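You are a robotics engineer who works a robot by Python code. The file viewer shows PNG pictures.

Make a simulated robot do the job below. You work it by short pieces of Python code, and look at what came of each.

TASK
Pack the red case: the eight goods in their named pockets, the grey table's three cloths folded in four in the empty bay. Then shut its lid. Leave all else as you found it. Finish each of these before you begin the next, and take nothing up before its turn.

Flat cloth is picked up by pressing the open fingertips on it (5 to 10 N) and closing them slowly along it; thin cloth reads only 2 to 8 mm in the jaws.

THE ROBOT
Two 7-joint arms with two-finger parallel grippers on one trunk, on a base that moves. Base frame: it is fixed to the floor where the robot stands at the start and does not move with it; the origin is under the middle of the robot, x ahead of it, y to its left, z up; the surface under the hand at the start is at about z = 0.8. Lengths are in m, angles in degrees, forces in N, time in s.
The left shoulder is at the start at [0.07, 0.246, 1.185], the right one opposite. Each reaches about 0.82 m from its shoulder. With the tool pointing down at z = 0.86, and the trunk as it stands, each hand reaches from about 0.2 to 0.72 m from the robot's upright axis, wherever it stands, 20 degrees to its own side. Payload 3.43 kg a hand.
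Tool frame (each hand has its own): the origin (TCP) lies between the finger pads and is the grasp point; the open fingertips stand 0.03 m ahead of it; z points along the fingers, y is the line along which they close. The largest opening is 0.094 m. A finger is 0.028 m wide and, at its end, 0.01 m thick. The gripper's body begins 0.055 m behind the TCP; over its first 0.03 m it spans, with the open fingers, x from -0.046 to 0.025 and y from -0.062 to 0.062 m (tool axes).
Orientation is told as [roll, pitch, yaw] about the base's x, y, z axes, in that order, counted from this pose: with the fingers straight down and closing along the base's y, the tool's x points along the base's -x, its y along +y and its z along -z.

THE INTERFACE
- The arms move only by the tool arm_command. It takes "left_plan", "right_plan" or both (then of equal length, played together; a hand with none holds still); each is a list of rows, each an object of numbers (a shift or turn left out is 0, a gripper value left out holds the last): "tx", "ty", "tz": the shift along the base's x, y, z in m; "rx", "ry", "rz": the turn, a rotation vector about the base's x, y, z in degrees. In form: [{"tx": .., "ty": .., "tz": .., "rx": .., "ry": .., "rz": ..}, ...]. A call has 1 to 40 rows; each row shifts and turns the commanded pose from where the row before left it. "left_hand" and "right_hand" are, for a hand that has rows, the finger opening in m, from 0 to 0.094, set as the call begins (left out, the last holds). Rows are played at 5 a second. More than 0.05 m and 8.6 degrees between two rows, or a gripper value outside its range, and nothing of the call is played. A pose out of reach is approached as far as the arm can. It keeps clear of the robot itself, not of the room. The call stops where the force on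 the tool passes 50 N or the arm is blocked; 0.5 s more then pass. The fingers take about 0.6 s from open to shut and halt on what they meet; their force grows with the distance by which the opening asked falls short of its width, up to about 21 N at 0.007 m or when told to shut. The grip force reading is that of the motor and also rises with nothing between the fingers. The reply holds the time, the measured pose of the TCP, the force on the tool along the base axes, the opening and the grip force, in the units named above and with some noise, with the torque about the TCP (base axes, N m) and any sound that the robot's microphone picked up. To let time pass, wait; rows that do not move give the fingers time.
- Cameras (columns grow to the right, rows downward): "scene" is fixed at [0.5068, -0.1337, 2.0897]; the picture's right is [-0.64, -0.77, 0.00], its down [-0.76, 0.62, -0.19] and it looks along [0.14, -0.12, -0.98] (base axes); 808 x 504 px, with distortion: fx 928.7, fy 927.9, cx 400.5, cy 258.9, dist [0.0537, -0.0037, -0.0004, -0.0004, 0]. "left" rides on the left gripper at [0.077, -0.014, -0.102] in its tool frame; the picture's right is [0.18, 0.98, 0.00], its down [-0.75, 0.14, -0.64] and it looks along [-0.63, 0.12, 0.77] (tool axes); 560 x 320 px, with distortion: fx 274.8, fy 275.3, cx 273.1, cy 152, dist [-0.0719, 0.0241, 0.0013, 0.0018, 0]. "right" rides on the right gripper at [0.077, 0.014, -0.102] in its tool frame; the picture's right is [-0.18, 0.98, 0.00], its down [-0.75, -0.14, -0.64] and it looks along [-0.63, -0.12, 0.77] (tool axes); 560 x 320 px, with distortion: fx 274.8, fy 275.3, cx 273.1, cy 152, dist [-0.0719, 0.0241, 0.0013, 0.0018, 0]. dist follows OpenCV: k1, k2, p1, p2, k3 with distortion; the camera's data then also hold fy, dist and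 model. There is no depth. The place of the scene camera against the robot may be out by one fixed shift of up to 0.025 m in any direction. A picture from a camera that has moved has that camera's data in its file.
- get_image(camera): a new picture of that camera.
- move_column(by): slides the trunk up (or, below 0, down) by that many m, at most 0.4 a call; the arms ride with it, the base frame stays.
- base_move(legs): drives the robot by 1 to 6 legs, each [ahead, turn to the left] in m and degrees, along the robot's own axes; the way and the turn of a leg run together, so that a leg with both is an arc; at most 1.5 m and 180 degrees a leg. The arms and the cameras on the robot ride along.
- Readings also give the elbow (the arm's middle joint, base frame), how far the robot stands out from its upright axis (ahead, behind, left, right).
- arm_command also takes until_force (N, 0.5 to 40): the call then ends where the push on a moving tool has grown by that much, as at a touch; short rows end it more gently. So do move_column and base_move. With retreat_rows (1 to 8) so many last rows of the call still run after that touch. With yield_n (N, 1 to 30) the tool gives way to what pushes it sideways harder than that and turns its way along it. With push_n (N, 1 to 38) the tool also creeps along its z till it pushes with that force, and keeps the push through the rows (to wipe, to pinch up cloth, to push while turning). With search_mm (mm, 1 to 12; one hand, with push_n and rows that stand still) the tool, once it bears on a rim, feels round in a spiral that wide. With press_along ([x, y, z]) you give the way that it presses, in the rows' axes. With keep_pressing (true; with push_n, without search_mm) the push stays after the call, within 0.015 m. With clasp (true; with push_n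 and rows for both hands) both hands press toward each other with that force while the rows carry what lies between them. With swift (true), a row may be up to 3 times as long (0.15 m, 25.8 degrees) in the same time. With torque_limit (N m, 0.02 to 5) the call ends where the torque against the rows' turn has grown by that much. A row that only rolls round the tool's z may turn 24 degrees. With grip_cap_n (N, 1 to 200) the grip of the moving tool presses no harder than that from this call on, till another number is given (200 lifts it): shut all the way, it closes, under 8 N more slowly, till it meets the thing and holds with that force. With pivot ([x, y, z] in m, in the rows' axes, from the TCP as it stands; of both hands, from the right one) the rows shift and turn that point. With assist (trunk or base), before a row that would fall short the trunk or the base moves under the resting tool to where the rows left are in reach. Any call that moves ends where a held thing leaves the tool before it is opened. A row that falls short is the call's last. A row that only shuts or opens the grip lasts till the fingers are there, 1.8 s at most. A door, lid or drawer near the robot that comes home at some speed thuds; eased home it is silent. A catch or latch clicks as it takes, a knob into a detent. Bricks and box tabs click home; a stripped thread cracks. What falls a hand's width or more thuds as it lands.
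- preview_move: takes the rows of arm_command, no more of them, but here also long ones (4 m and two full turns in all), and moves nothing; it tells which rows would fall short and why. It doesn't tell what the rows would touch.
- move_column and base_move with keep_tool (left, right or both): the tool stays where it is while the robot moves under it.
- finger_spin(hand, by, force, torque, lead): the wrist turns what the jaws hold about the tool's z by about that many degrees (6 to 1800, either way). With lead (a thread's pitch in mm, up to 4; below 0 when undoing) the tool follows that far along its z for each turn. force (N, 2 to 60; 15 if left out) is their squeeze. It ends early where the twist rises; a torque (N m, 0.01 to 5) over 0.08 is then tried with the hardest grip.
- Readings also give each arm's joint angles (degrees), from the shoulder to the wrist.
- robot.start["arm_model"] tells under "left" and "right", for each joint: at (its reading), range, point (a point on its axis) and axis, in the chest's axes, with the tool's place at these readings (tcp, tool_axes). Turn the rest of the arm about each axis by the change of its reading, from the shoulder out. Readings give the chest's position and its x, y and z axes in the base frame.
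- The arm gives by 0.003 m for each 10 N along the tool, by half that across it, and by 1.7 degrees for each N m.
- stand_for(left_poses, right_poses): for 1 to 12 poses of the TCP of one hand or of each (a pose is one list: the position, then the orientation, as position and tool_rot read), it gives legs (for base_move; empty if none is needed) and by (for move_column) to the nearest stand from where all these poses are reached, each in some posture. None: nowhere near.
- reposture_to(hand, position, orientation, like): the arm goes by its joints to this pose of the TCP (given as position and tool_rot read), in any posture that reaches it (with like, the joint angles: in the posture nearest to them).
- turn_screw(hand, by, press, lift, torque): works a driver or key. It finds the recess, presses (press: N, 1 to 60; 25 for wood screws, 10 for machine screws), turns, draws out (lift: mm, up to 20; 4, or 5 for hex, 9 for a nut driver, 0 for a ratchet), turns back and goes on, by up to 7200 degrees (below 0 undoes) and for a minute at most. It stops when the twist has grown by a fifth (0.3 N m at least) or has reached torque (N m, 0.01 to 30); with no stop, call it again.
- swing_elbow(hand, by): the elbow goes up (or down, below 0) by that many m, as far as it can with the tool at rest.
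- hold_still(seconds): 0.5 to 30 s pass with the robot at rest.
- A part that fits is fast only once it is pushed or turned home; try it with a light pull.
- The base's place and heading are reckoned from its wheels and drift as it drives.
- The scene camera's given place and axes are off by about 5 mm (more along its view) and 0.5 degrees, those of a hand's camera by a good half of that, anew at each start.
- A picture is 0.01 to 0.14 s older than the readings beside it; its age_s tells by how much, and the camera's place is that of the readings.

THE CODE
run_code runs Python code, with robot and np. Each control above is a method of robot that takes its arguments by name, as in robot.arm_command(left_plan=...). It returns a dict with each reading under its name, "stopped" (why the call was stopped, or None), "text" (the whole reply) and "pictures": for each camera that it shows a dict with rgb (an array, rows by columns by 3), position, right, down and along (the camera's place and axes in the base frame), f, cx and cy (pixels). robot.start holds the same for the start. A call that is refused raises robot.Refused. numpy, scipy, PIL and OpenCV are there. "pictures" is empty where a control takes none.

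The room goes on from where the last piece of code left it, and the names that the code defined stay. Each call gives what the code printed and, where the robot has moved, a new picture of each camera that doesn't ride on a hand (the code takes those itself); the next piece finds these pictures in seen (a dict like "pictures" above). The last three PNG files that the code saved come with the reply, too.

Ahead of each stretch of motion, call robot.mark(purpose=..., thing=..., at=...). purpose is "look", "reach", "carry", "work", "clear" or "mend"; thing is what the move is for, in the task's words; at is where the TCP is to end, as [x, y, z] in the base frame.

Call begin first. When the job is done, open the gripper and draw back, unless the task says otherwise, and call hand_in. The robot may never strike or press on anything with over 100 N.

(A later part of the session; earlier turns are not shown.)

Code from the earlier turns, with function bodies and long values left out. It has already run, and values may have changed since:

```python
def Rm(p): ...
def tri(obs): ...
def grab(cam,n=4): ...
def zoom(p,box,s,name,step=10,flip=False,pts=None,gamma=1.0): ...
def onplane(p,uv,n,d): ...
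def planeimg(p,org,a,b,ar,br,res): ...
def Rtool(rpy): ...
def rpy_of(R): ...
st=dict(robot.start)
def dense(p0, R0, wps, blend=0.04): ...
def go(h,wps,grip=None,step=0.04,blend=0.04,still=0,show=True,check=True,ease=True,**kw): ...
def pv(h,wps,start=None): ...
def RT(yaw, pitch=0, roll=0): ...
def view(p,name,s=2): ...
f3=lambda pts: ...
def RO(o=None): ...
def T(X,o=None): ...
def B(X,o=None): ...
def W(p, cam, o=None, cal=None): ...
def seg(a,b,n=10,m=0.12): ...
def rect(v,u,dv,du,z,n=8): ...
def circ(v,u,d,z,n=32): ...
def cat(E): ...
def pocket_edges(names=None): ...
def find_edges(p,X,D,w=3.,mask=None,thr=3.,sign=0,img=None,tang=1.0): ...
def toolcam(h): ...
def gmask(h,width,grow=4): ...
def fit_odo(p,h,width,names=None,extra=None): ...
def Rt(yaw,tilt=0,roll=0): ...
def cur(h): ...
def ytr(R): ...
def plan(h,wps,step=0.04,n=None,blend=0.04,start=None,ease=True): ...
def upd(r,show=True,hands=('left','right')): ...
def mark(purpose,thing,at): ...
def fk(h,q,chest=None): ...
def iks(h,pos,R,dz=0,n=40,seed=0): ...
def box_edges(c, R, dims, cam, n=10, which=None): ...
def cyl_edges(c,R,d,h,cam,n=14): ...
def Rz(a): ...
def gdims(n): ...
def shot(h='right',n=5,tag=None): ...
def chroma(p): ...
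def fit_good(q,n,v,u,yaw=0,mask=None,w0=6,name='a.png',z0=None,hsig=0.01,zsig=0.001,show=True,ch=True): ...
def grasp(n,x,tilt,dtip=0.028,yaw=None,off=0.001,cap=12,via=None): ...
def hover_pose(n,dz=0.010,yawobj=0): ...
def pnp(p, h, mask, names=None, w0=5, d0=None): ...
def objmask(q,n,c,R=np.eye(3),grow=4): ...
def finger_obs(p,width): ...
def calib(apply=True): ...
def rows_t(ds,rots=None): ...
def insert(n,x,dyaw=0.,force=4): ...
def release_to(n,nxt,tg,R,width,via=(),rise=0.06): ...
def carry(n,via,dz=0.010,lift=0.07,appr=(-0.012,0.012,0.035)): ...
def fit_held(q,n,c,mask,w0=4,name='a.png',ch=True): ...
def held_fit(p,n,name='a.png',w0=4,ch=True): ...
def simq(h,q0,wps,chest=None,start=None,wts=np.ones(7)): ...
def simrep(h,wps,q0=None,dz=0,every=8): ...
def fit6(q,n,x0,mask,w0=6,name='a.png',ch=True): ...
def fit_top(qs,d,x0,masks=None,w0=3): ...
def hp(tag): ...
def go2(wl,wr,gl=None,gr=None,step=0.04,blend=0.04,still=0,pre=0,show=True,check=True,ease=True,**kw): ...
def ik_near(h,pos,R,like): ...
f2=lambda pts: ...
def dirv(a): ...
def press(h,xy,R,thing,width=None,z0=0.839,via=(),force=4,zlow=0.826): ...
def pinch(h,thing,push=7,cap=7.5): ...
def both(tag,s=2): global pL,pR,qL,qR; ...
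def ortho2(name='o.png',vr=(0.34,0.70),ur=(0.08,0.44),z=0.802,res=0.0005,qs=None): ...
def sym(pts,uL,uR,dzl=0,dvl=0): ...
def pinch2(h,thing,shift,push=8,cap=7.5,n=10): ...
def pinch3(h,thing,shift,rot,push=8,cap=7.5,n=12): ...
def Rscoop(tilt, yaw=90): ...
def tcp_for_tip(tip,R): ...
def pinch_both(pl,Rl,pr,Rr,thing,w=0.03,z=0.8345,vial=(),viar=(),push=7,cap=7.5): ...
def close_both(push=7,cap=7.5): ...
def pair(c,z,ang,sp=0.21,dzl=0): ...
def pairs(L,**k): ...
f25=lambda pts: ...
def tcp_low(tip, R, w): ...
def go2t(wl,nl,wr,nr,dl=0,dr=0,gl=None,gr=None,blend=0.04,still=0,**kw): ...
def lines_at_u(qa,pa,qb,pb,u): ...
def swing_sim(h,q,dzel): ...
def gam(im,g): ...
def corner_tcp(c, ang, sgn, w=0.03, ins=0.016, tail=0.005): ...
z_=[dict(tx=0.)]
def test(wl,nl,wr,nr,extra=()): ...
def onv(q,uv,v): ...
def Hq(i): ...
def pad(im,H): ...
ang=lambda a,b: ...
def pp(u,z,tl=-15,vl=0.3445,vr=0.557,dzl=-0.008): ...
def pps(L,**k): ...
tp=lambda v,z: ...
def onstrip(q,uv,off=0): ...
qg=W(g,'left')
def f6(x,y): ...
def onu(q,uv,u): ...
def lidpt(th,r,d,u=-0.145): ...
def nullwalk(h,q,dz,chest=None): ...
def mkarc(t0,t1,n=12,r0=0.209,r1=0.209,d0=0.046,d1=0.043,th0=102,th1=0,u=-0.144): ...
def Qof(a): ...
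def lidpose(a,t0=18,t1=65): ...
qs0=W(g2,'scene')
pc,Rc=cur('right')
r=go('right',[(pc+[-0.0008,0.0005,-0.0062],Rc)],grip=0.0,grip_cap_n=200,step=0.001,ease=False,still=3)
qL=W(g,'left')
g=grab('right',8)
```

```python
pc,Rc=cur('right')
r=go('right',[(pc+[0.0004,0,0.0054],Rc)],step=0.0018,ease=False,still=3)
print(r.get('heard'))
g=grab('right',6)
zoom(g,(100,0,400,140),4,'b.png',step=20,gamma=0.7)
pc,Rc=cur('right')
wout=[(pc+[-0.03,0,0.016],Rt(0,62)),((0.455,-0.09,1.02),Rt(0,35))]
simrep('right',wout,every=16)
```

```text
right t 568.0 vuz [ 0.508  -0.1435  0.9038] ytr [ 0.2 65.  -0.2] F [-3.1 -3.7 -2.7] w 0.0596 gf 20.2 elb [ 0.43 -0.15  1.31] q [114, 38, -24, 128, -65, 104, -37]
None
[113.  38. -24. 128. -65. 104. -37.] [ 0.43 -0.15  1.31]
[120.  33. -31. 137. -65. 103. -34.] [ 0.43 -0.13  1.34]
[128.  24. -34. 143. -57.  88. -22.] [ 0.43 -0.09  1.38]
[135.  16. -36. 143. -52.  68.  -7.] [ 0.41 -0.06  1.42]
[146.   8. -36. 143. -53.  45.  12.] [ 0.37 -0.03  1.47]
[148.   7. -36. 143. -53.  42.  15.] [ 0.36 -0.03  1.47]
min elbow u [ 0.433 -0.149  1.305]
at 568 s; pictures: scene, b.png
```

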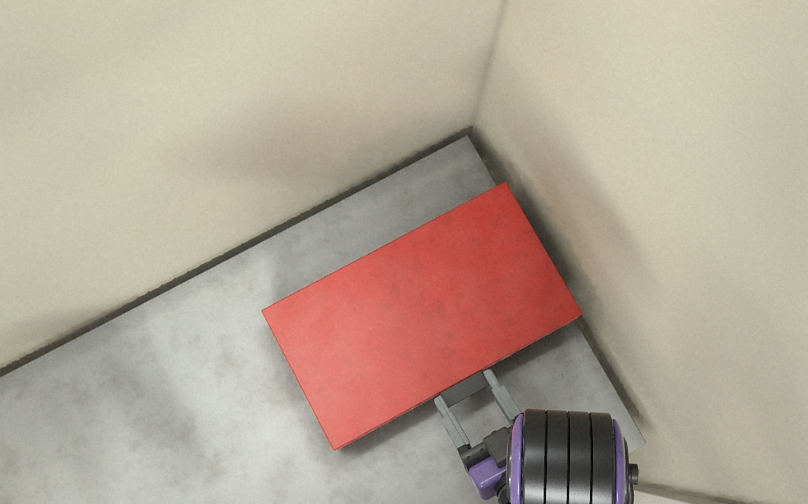

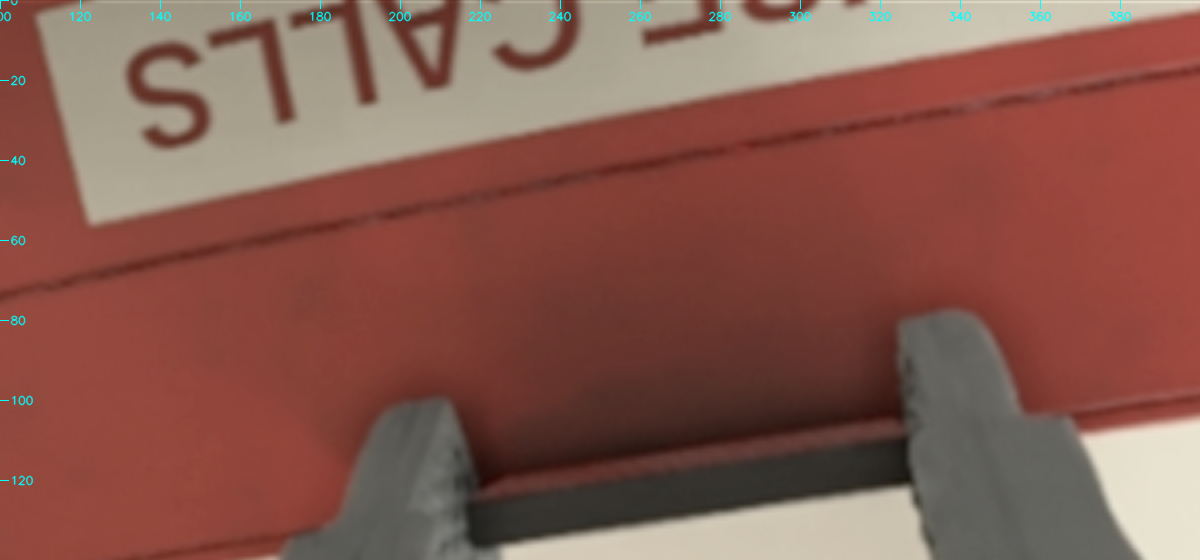

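```python
wout=[(pc+[-0.028,0,0.018],Rt(0,58)),((0.46,-0.12,0.97),Rt(0,25)),((0.455,-0.10,1.03),Rt(0,5))]
simrep('right',wout,every=12)
rows=z_*2+plan('right',wout,0.03,blend=0.02)
pv=robot.preview_move(right_plan=rows); print(len(rows),pv['text'][:200])
if 'every row is in reach' in pv['text']:
    mark('clear','lid of the red case',wout[-1][0])
    r=upd(robot.arm_command(right_plan=rows,right_hand=0.085),True,('right',))
    both('end')
```

```text
[113.  38. -24. 128. -65. 104. -37.] [ 0.43 -0.15  1.31]
[123.  29. -33. 139. -60.  93. -26.] [ 0.43 -0.12  1.36]
[131.  19. -36. 143. -53.  73. -11.] [ 0.42 -0.07  1.4 ]
[138.  12. -37. 143. -53.  51.   6.] [ 0.4  -0.04  1.43]
[150.  10. -36. 143. -61.  26.  27.] [ 0.36 -0.04  1.48]
[168.  17. -33. 143. -17. -10.  -3.] [ 0.28 -0.09  1.5 ]
[169.  12. -30. 141.  -4. -21.  -7.] [ 0.28 -0.07  1.51]
min elbow u [ 0.433 -0.149  1.305]
16 right hand would fall short: row 8, 9, 10, 11, 12, 13 (row 8: joint 4 at its end (1 is at the shoulder); short by 0.006 m and 2.0 degrees; another posture of the arm reaches the last pose; with assist
at 568 s; pictures: scene
```

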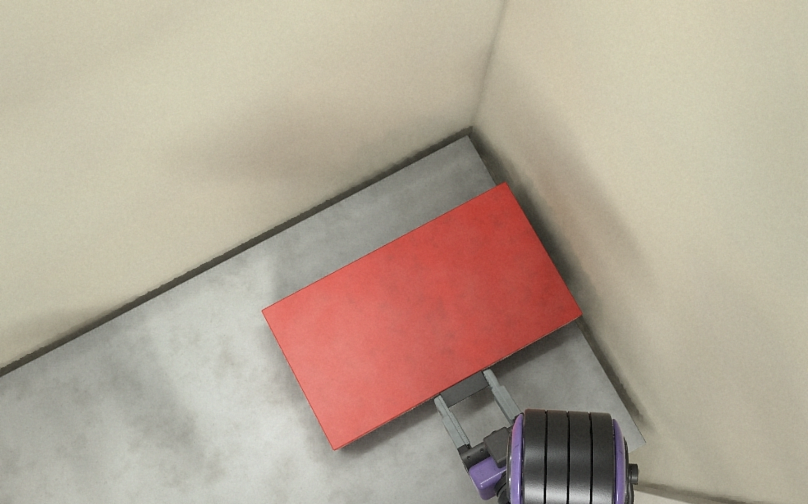

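```python
wout=[(pc+[-0.022,0,0.016],Rt(0,58)),((0.505,-0.143,0.98),Rt(0,32)),((0.52,-0.14,1.06),Rt(0,14))]
simrep('right',wout,every=12)
rows=z_*2+plan('right',wout,0.03,blend=0.02)
pv=robot.preview_move(right_plan=rows); print(len(rows),pv['text'][:200])
qq=simq('right',st['right_joint angles'],wout,np.array(st['chest position']))
if 'every row is in reach' in pv['text'] and min(a[1][1] for a in qq)>-0.26:
    mark('clear','lid of the red case',wout[-1][0])
    r=upd(robot.arm_command(right_plan=rows,right_hand=0.085),True,('right',))
    both('end')
```

```text
[113.  38. -24. 128. -65. 104. -37.] [ 0.43 -0.15  1.31]
[122.  30. -32. 137. -60.  93. -27.] [ 0.43 -0.12  1.35]
[131.  20. -36. 140. -54.  74. -11.] [ 0.42 -0.08  1.4 ]
[140.  12. -38. 140. -55.  54.   6.] [ 0.4  -0.05  1.44]
[151.  10. -39. 139. -66.  30.  29.] [ 0.35 -0.04  1.48]
[ 157.    2.  -39.  134. -116.   25.   85.] [ 0.32 -0.01  1.5 ]
[ 153.   -7.  -42.  131. -128.   38.   95.] [0.33 0.04 1.49]
min elbow u [ 0.433 -0.149  1.305]
14 every row is in reach
right t 571.7 vuz [ 0.5189 -0.1382  1.0602] ytr [-0.  13.8 -0.4] F [-1.2 -0.2 -0.5] w 0.0847 gf 0.2 elb [0.34 0.06 1.48] q [151, -10, -43, 131, -127, 41, 94]
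at 572 s; pictures: scene, hands.png
```

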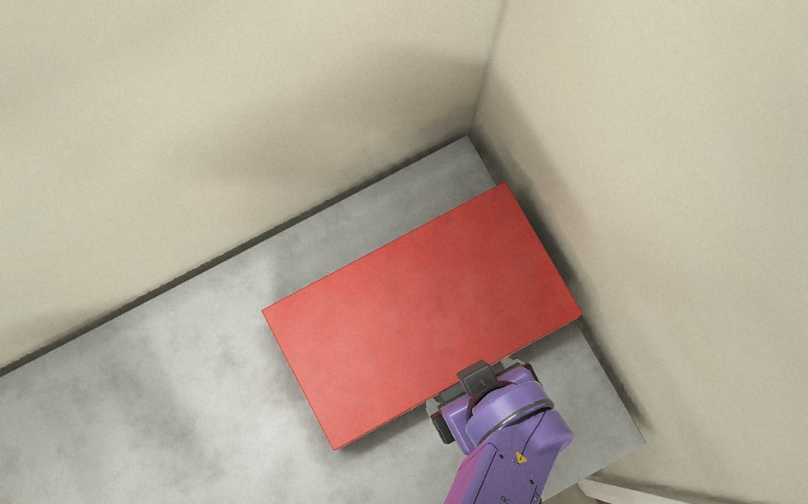

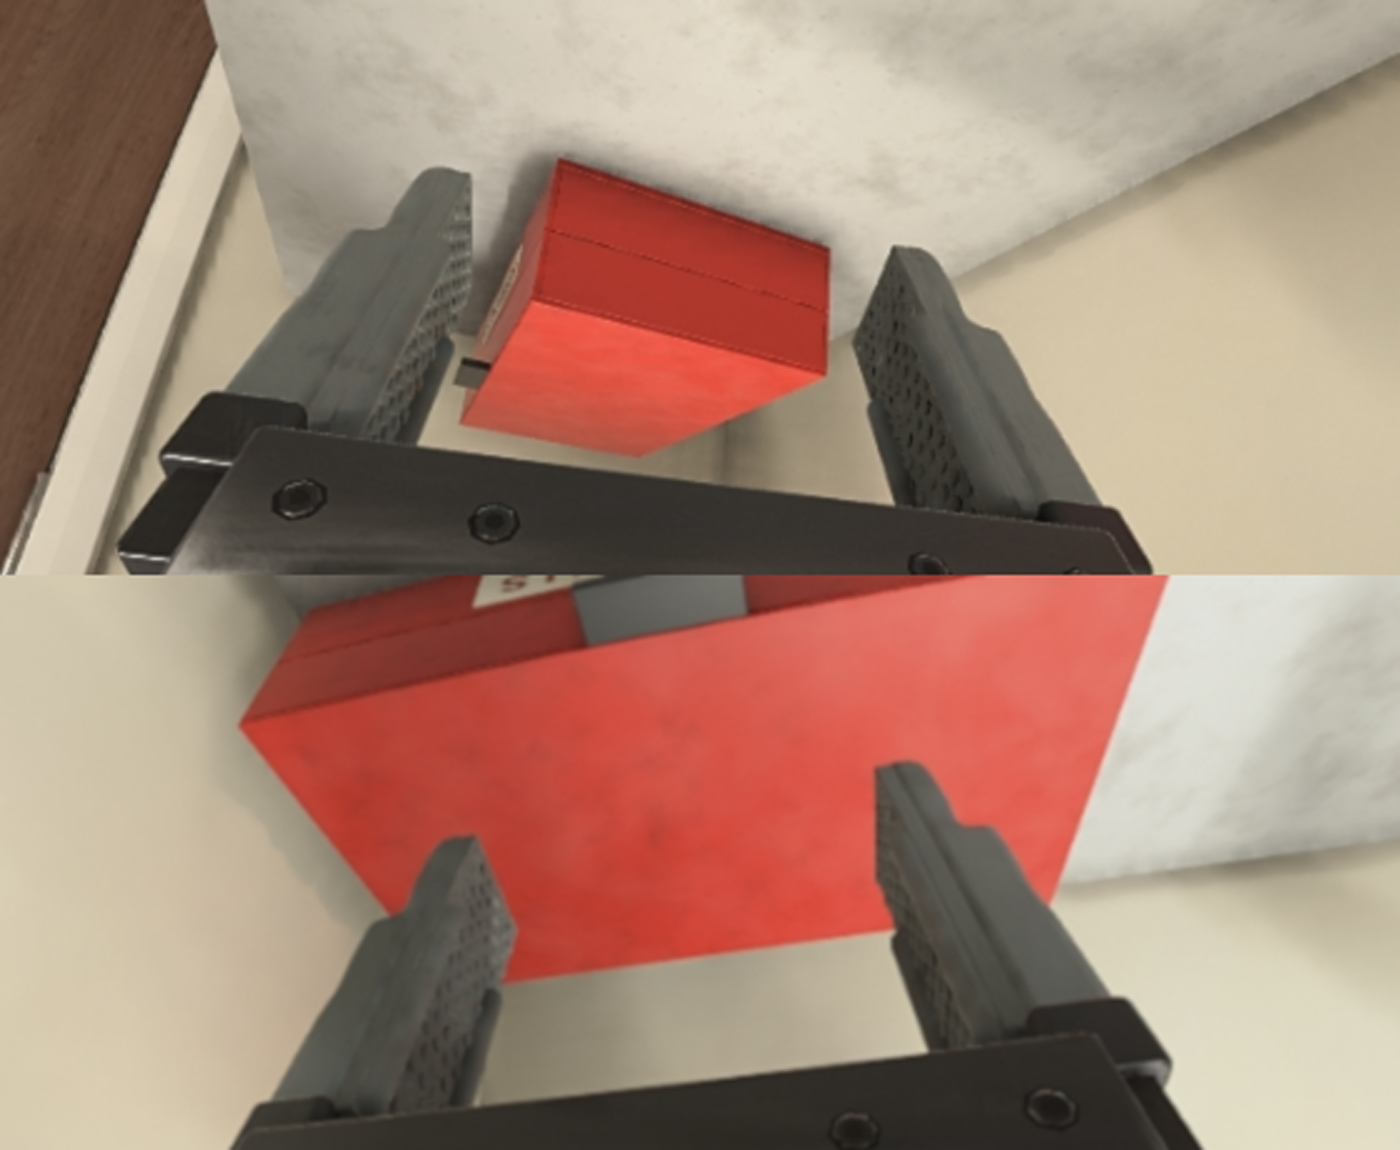

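Request:
hand_in()

```text
Handed in.
```

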